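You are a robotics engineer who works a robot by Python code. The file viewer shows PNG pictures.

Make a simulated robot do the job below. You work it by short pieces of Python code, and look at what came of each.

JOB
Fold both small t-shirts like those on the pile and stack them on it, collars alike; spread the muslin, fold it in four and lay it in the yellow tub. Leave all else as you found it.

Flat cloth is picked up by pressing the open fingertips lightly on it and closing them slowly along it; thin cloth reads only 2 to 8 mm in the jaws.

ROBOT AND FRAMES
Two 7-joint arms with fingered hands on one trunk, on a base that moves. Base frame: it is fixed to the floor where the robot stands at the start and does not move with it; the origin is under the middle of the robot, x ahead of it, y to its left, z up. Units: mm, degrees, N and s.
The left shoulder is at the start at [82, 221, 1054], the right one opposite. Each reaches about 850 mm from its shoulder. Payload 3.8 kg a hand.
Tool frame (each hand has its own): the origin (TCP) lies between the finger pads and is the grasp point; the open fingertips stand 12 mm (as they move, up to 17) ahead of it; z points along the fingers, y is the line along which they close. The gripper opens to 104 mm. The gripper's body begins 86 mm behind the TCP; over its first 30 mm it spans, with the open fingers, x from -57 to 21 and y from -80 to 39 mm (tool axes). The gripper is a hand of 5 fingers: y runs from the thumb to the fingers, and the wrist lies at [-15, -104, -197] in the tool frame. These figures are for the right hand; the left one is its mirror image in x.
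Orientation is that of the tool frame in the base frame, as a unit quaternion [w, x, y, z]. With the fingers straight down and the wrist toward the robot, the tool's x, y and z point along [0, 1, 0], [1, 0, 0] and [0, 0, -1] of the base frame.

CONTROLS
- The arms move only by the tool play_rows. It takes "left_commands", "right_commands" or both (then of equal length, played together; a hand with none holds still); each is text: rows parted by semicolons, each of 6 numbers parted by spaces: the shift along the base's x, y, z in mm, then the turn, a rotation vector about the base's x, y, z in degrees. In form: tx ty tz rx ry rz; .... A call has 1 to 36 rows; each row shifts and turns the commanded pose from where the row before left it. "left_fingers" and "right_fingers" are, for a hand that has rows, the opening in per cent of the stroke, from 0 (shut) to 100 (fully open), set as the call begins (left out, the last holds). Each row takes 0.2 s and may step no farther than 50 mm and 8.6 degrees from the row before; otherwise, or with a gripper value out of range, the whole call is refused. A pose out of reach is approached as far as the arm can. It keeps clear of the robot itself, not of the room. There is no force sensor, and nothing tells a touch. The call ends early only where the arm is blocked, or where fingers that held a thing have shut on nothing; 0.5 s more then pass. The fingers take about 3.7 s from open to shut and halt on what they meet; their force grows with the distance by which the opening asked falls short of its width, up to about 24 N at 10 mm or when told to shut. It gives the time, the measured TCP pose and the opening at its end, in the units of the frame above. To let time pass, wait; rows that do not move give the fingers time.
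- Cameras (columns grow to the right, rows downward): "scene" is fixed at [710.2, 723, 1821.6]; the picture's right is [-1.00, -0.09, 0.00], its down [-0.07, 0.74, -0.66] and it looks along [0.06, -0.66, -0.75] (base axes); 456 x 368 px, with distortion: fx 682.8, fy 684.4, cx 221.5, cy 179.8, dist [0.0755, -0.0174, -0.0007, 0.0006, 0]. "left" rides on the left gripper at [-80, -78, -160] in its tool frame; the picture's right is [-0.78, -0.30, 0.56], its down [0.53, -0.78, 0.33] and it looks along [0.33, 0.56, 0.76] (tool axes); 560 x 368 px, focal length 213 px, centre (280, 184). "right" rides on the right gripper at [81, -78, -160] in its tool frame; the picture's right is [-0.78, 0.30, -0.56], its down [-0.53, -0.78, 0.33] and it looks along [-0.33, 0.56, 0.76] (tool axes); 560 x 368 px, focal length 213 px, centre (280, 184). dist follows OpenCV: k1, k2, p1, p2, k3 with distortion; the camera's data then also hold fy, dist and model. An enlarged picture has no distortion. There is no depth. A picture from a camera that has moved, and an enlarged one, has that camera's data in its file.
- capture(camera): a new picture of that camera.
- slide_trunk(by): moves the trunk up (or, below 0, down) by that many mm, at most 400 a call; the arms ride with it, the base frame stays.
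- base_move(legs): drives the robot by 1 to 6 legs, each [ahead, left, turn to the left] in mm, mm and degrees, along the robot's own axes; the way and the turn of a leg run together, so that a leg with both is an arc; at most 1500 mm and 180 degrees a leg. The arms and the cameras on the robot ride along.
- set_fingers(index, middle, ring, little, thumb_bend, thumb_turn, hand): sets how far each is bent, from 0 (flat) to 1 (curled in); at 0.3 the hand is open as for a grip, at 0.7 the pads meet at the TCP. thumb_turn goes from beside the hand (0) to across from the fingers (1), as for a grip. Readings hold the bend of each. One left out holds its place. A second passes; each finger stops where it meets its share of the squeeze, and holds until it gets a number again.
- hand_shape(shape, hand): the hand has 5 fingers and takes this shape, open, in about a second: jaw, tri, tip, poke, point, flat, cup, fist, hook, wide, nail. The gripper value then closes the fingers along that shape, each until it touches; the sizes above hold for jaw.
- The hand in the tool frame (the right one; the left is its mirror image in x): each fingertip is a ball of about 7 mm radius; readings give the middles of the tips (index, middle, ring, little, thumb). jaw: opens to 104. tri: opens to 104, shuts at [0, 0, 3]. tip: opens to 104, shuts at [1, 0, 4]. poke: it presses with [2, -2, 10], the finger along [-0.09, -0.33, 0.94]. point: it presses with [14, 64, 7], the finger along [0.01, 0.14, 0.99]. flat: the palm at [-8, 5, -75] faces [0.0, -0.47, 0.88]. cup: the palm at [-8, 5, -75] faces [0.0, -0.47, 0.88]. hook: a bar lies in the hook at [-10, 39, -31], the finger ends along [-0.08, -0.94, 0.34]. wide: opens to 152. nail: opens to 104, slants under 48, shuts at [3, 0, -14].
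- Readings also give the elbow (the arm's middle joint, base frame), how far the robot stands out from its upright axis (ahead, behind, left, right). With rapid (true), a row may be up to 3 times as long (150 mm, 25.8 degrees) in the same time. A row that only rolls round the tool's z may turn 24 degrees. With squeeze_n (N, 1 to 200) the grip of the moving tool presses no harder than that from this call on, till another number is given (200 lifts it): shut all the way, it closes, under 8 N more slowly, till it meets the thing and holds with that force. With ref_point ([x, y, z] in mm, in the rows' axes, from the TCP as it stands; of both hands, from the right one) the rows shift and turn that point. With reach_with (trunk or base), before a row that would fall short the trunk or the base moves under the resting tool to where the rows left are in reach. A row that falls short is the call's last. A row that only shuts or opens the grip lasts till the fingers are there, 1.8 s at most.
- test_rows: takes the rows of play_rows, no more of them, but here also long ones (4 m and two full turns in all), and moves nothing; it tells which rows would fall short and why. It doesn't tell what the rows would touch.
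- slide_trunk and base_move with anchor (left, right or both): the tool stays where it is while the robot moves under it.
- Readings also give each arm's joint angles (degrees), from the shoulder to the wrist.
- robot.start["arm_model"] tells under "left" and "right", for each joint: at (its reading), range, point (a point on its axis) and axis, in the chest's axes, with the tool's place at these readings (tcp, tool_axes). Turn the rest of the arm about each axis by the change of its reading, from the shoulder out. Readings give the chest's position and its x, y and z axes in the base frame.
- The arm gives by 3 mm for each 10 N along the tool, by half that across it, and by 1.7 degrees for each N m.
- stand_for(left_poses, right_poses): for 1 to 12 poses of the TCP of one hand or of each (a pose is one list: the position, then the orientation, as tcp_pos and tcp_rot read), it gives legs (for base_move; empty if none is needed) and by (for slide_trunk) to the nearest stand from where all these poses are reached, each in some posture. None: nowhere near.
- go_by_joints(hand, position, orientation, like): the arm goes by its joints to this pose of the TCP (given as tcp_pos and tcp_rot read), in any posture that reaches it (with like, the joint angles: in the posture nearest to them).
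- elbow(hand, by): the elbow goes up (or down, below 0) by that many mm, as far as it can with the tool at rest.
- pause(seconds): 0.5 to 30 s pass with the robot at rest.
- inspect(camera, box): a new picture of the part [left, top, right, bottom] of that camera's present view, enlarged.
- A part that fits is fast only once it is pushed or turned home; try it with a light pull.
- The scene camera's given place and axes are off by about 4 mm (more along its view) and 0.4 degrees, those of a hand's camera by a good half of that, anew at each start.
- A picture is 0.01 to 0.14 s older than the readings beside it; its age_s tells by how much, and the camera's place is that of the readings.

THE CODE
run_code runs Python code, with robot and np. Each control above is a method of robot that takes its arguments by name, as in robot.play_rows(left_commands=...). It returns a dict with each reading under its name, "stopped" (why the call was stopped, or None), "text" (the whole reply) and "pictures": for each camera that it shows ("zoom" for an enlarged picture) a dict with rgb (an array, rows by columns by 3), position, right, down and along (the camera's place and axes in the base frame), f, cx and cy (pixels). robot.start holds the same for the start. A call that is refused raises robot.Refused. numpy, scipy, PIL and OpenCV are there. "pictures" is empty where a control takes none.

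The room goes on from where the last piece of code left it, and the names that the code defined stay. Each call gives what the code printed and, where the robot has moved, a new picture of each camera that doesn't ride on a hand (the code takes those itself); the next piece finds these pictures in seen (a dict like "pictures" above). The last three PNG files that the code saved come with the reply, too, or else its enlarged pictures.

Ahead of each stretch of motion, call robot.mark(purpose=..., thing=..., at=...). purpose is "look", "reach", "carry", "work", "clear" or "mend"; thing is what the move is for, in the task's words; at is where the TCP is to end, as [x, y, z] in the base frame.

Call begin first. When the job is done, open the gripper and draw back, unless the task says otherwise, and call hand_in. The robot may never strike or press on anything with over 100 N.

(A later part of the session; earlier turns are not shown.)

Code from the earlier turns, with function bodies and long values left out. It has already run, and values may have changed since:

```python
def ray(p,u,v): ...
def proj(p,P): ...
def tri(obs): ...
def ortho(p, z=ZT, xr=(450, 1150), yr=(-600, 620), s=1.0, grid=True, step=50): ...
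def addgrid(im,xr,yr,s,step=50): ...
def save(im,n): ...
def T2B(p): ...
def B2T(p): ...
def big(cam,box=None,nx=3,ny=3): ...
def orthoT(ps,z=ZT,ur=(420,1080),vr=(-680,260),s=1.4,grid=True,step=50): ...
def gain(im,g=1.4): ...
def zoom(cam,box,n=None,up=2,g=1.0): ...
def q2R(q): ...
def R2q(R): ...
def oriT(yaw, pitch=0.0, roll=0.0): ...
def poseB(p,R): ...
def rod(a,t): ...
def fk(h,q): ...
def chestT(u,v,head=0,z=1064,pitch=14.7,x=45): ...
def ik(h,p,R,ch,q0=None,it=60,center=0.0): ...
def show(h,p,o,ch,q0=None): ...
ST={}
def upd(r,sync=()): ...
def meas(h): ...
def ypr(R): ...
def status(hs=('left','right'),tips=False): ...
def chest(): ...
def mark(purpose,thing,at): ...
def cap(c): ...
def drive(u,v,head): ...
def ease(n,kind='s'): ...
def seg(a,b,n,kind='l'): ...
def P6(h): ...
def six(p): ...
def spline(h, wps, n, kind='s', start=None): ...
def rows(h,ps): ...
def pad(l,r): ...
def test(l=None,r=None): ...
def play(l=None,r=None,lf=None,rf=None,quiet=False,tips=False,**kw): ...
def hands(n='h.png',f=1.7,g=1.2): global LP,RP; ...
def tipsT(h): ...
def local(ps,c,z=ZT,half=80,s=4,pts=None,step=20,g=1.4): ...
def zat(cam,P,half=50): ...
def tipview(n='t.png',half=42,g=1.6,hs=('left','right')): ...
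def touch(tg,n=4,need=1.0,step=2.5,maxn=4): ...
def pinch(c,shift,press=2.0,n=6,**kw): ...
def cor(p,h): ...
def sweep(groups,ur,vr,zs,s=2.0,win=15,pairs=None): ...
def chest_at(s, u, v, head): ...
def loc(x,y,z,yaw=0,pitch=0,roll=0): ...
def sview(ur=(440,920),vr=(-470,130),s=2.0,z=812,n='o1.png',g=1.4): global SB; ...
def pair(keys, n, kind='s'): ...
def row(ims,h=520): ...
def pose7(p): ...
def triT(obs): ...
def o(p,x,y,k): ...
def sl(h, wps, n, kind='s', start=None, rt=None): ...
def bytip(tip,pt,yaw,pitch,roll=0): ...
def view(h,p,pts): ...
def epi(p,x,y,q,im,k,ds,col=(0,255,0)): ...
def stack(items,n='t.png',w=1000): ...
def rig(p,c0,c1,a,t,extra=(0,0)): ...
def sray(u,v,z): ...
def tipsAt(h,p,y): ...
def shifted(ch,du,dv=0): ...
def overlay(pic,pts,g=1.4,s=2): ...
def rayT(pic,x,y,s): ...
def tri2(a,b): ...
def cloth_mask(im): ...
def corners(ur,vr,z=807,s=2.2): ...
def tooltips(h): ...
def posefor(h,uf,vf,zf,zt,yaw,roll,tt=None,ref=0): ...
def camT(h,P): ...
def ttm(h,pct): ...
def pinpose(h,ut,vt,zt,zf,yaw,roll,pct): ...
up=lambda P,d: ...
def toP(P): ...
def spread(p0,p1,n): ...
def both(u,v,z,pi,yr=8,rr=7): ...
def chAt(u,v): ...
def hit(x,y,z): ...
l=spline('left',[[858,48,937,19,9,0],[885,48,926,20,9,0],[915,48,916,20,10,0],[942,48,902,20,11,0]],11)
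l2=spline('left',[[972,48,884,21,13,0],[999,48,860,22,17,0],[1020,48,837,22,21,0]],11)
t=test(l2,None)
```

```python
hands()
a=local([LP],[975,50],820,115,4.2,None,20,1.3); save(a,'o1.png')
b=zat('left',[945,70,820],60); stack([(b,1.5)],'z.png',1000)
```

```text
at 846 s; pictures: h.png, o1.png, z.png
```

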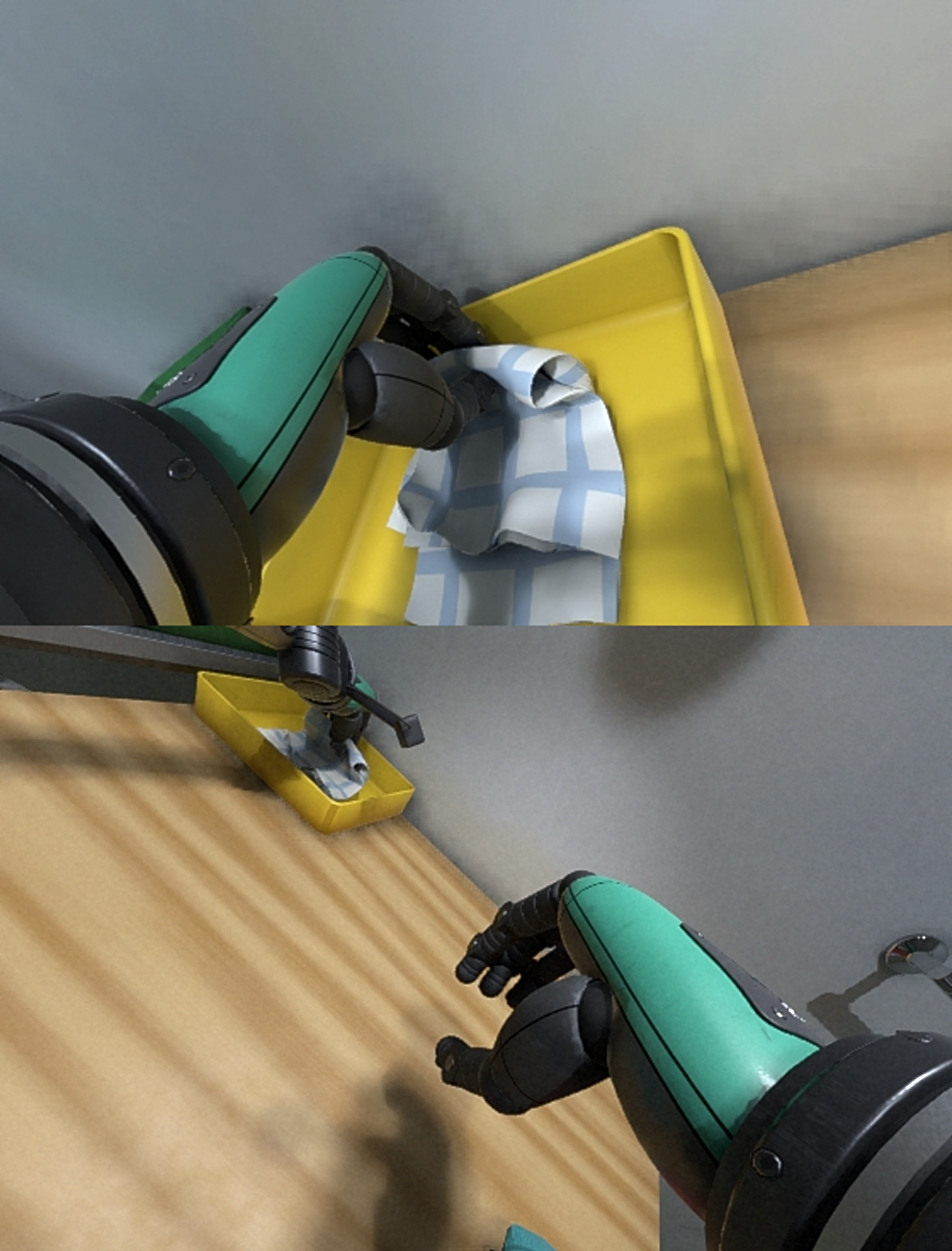

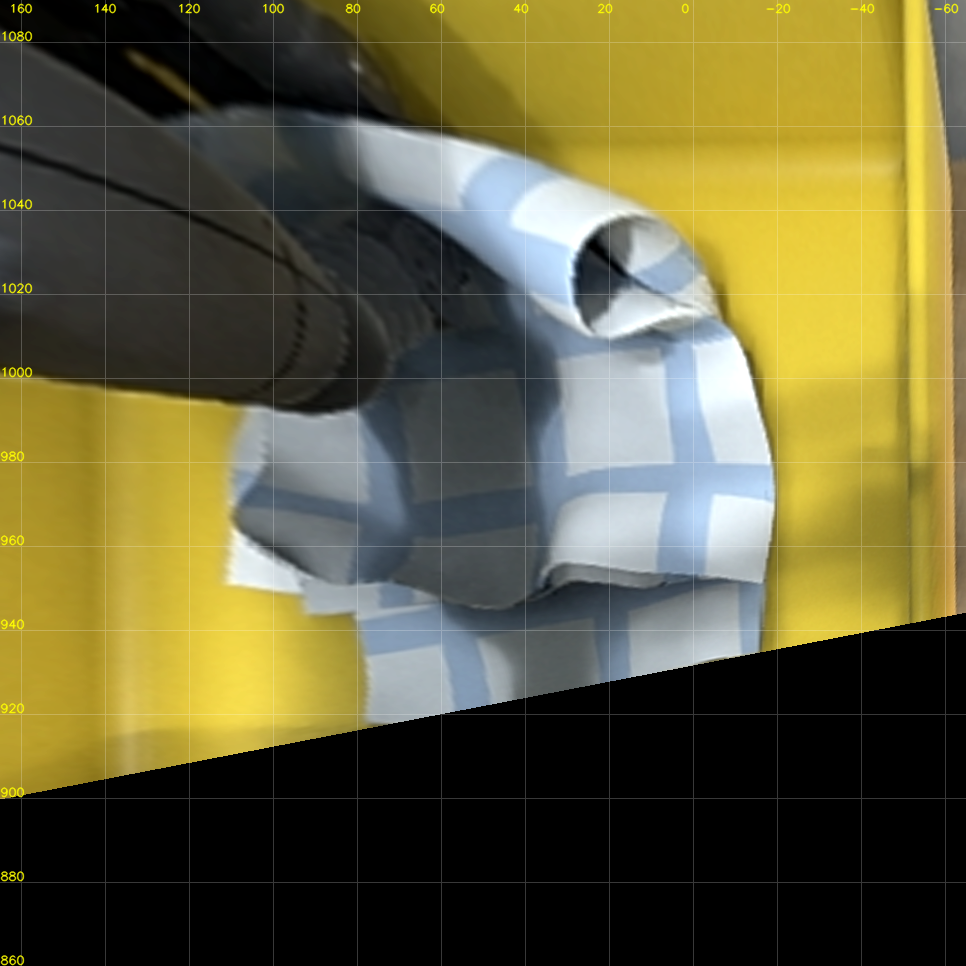

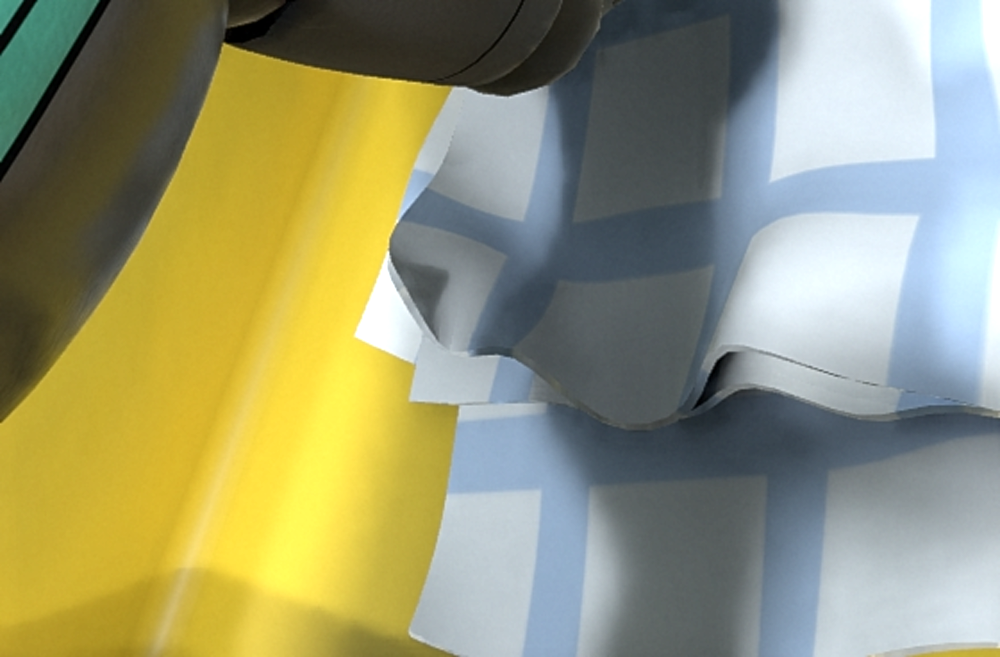

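```python
l=spline('left',[[1025,48,831,23,23,0]],2)
l2=spline('left',[[1025,46,850,23,23,0],[1022,44,880,22,24,0],[1000,44,925,20,24,0]],9,start=l[-1])
t=test(list(l)+list(l2),None)
if t['text'].startswith('every'):
    play(l,None,quiet=True)
    mark('clear','muslin: let go in the tub',[1000,44,925])
    res=robot.set_fingers(index=0.59,thumb_bend=0.66,hand='left')
    for k_,v_ in res.items():
        if k_!='pictures': ST[k_]=v_
    print(tooltips('left').round(1))
    b=zat('left',[1010,45,835],60)
    play(l2,None)
    a=zat('right',[985,45,830],60); b2=zat('left',[985,45,825],90)
    stack([(b,1.2),(b2,1.1)],'z.png',900); stack([(a,1.3)],'z2.png',900)
```

```text
left 11 max step 13.5 mm 1.1 deg
every row is in reach
left fingertips at the last pose, as now bent (base frame): [[964.0, 317.0, 924.0], [963.0, 337.0, 930.0], [955.0, 351.0, 935.0], [944.0, 361.0, 947.0], [950.0, 312.0, 923.0]]
[[ -6.9  20.1   3.9]
 [ 11.   23.3   3.7]
 [ 27.   27.2   0.4]
 [ 42.7  29.4 -12.4]
 [  1.6 -11.5   2.8]]
t 850.4 stopped None base [ 215. -194.] 0.4 chest [ 225. -194. 1154.] [-227.0, 230.0]
  left [1000.1   43.4  924.2] [20.1 24.1  0. ] dev [ 0.1 -0.6 -0.8] w 19.6 q [ 69.  20. -46.  57.   3. -56.  54.] elb [ 520.  105. 1030.]
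at 850 s; pictures: scene, z.png, z2.png
```

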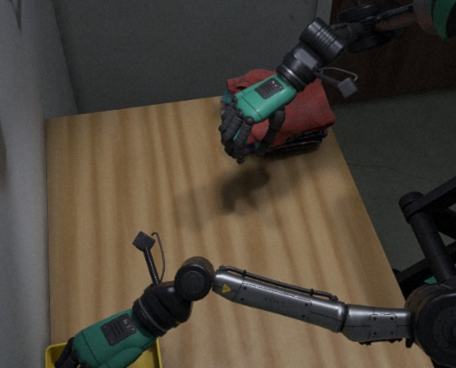

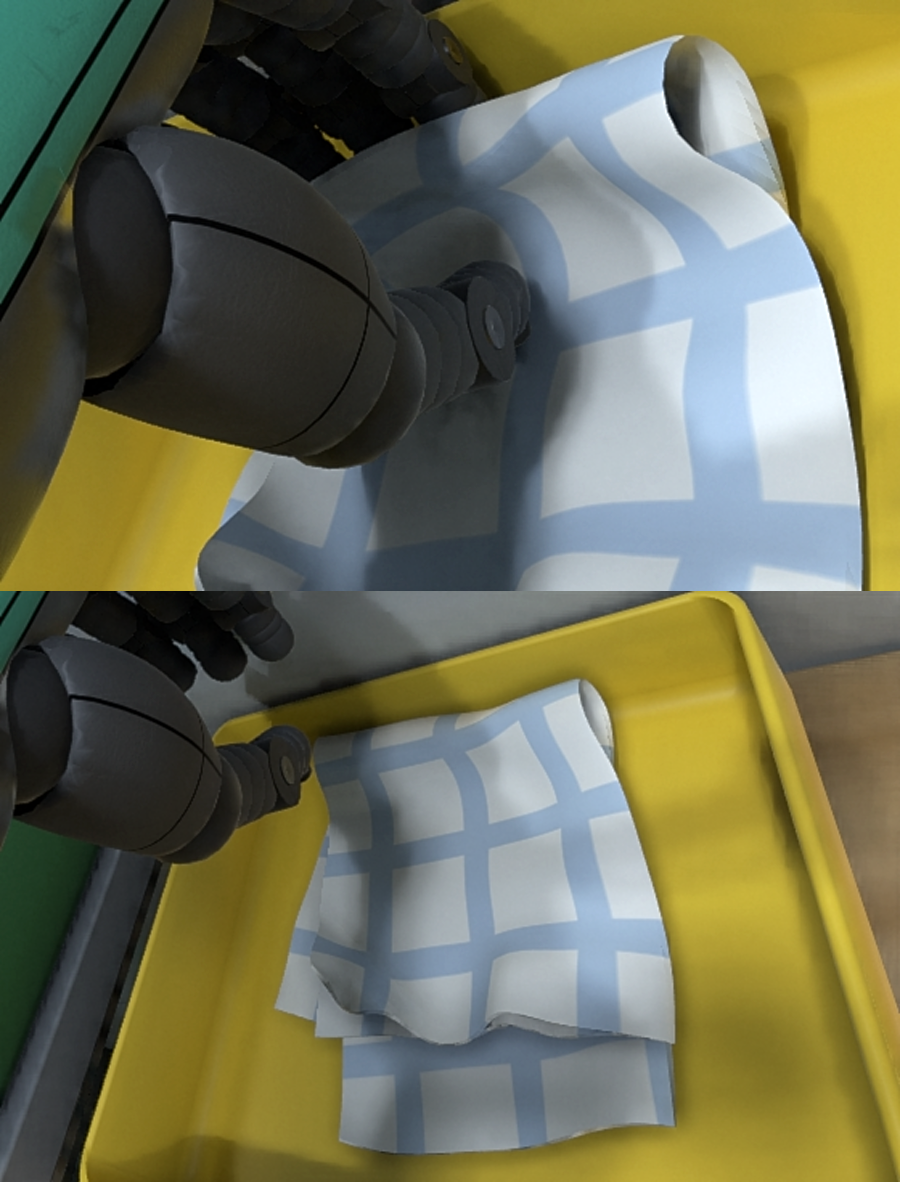

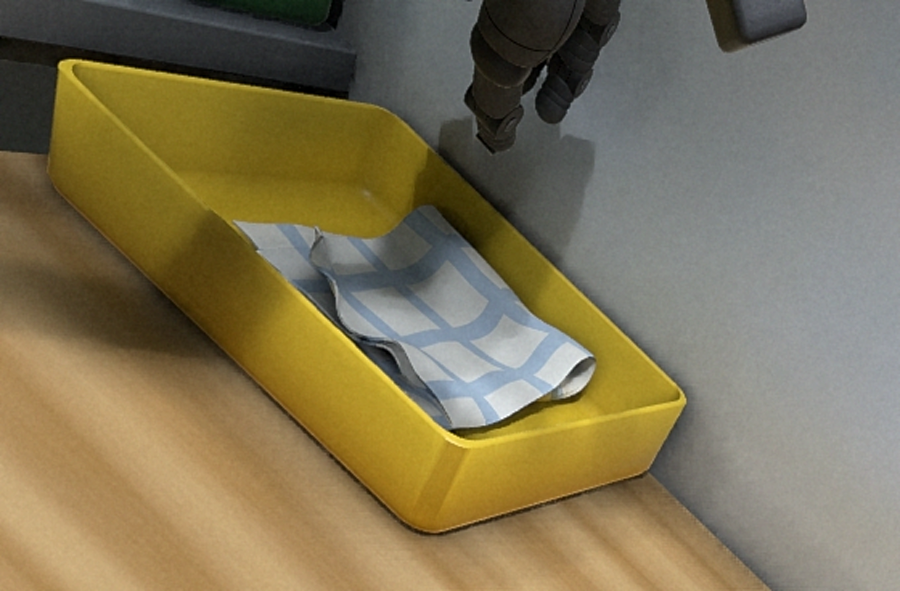

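```python
hands()
x=local([LP],[985,48],820,115,4.2,None,20,1.2); save(x,'o1.png')
k9=900/560
print('fold right top',triT([o(a,594,358,k9),o(b2,583,679-591,k9)]))
print('fold left',triT([o(a,425,206,k9),o(b2,315,738-591,k9)]))
print('top right corner',triT([o(a,447,428,k9),o(b2,675,1044-591,k9)]))
print('4th corner',triT([o(a,233,221,k9),o(b2,276,1008-591,k9)]))
print('tub far right',triT([o(a,685,398,k9),o(b2,735,595-591,k9)]))
```

```text
fold right top (array([1064.5,    5.5,  820. ]), [7.1, 7.1])
fold left (array([1084.2,  150.5,  798.9]), [4.2, 4.2])
top right corner (array([956.6,  -2.5, 795.4]), [5.9, 5.9])
4th corner (array([961.6, 148.9, 788.1]), [2.2, 2.2])
tub far right (array([1062.2,  -50.7,  844.5]), [7.6, 7.6])
at 850 s; pictures: h.png, o1.png
```

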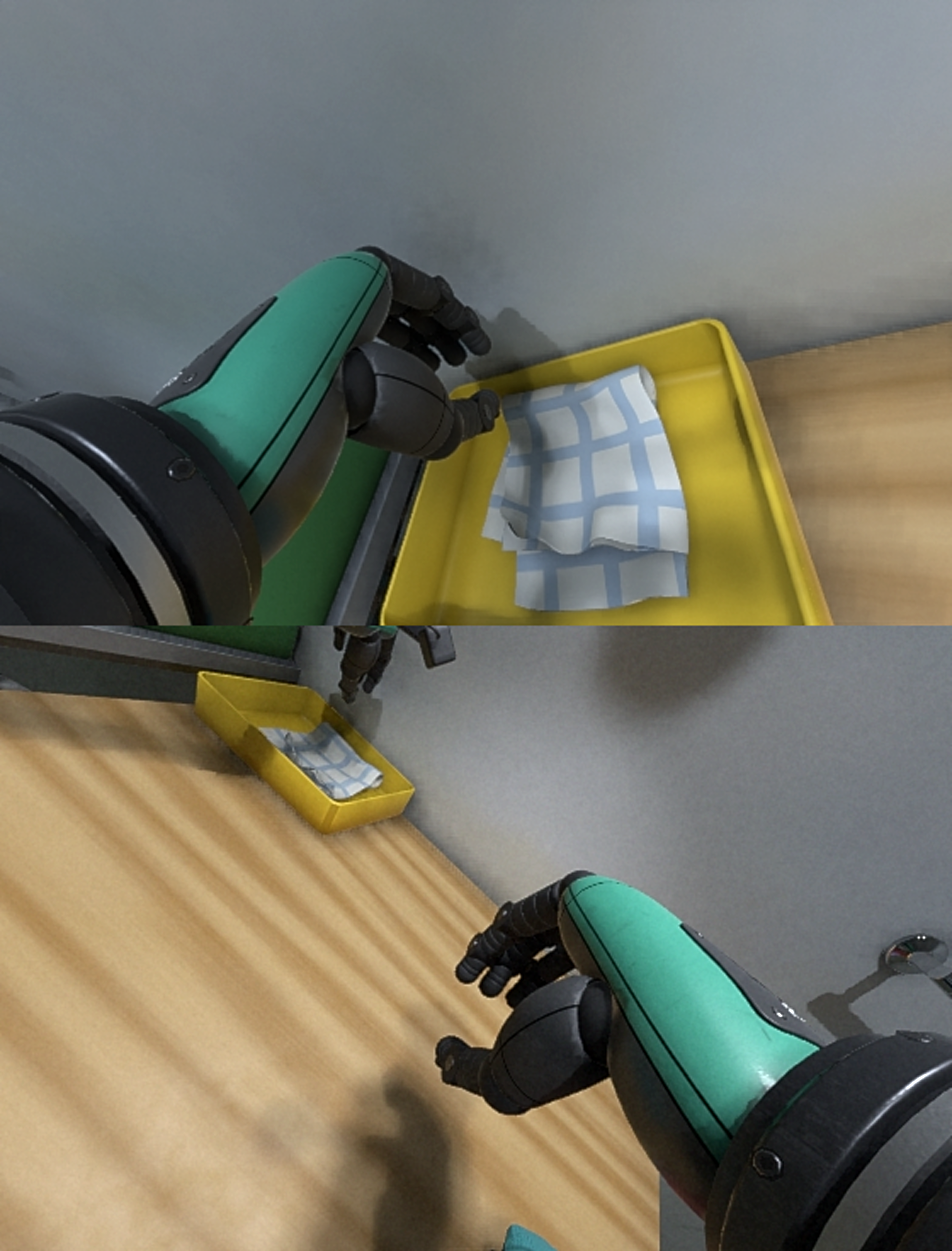

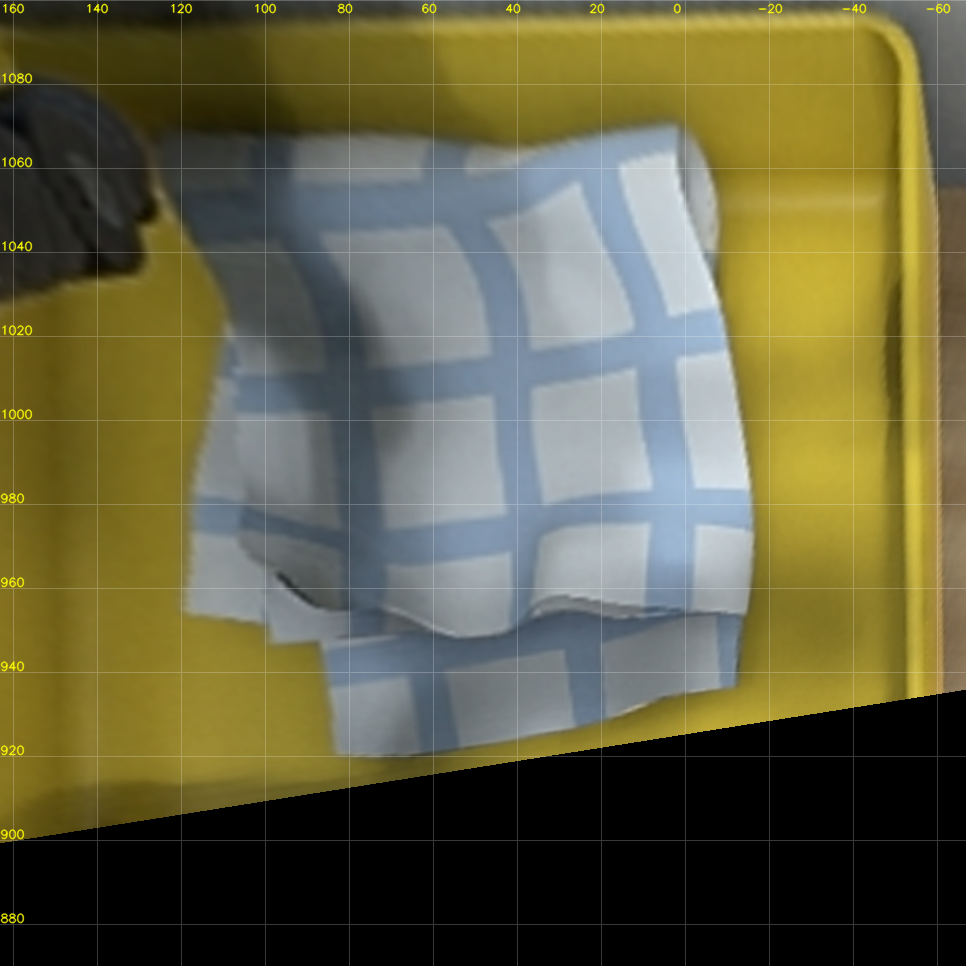

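```python
mark('clear','hands away from the tub and the pile',[610,40,1010])
l=spline('left',[[950,44,975,14,24,0],[850,40,1010,5,22,0]],10)
r=spline('right',[[688,-285,1000,20,16,4]],10)
t=test(l,r)
if t['text'].startswith('every'):
    play(l,r,lf=80,rf=80)
    zl=zat('left',[985,45,825],75)
    leg=drive(-25,-195,0)
    res=robot.base_move(legs=[leg]); upd(res,('left','right')); status(); print(res['stopped'])
    sview((440,760),(-660,-340),2.8,895,'o2.png',1.3)
    s_=zat('scene',[590,-505,860],70); a=zat('right',[590,-500,860],110)
    stack([(s_,1.5),(a,1.2)],'z.png',850); stack([(zl,1.1)],'z2.png',800)
```

```text
left 10 max step 21.3 mm 1.9 deg
right 10 max step 5.1 mm 0.0 deg
every row is in reach
left fingertips at the last pose, as now bent (base frame): [[829.0, 272.0, 1014.0], [826.0, 289.0, 1015.0], [821.0, 304.0, 1019.0], [814.0, 317.0, 1031.0], [797.0, 268.0, 1002.0]]
right fingertips at the last pose, as now bent (base frame): [[753.0, -69.0, 1002.0], [764.0, -82.0, 1001.0], [773.0, -95.0, 1004.0], [781.0, -109.0, 1015.0], [723.0, -98.0, 991.0]]
t 852.9 stopped None base [ 215. -194.] 0.4 chest [ 225. -194. 1154.] [-227.0, 230.0]
  left [ 850.5   40.3 1009.4] [ 4.8 22.2  0.1] dev [ 0.5  0.3 -0.6] w 83.4 q [ 56.  46. -37. 108.  26. -72.  45.] elb [ 439.  226. 1023.]
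  right [ 688.2 -284.5  999.9] [20.  16.1  3.9] dev [ 0.2  0.5 -0.1] w 82.6 q [ 41.  40. -29. 135.  37. -83.  36.] elb [ 413. -593.  969.]
t 855.0 stopped None base [ -23. -194.] -0.8 chest [ -17. -193. 1154.] [-226.0, 230.0]
  left [ 611.4   33.1 1010.8] [ 4.1 22.1  0.2] dev [0. 0. 0.] w 83.4 q [ 56.  46. -37. 108.  26. -73.  44.] elb [ 205.  224. 1023.]
  right [ 444.7 -289.7 1000.7] [19.2 16.1  3.9] dev [0. 0. 0.] w 82.6 q [ 41.  40. -29. 135.  37. -83.  36.] elb [ 167. -595.  969.]
None
at 855 s; pictures: scene, o2.png, z.png, z2.png
```

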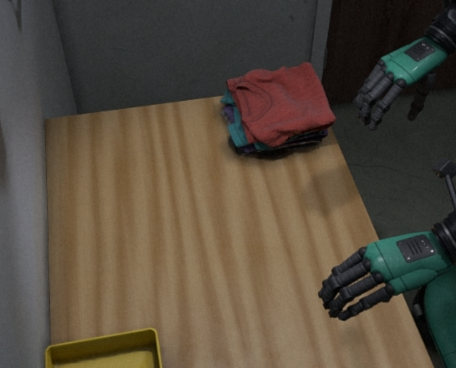

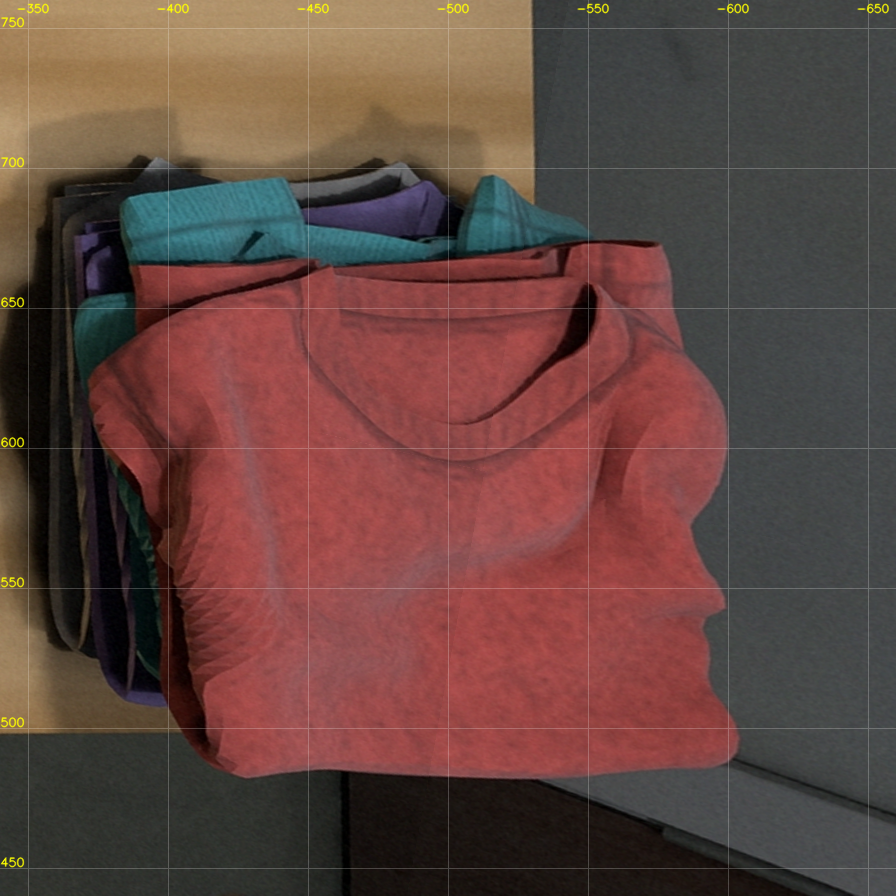

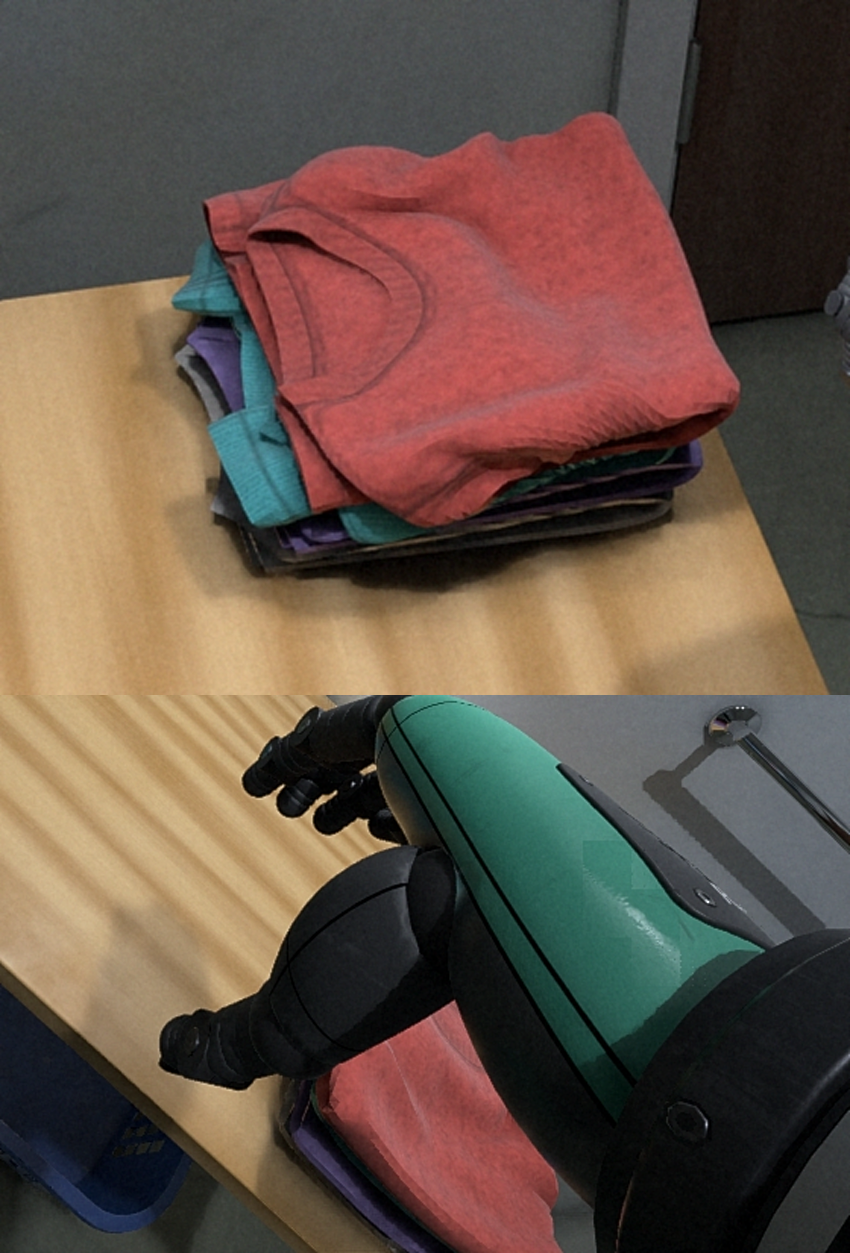

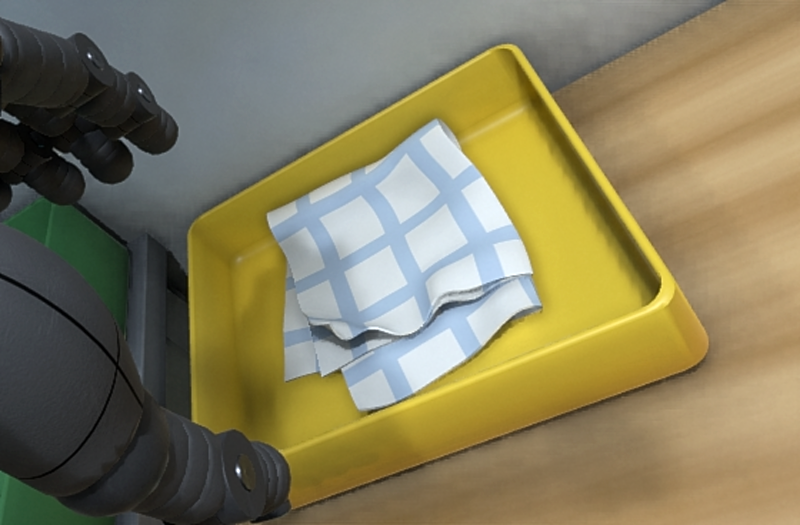

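Request:
hand_in()

```text
Handed in.
```

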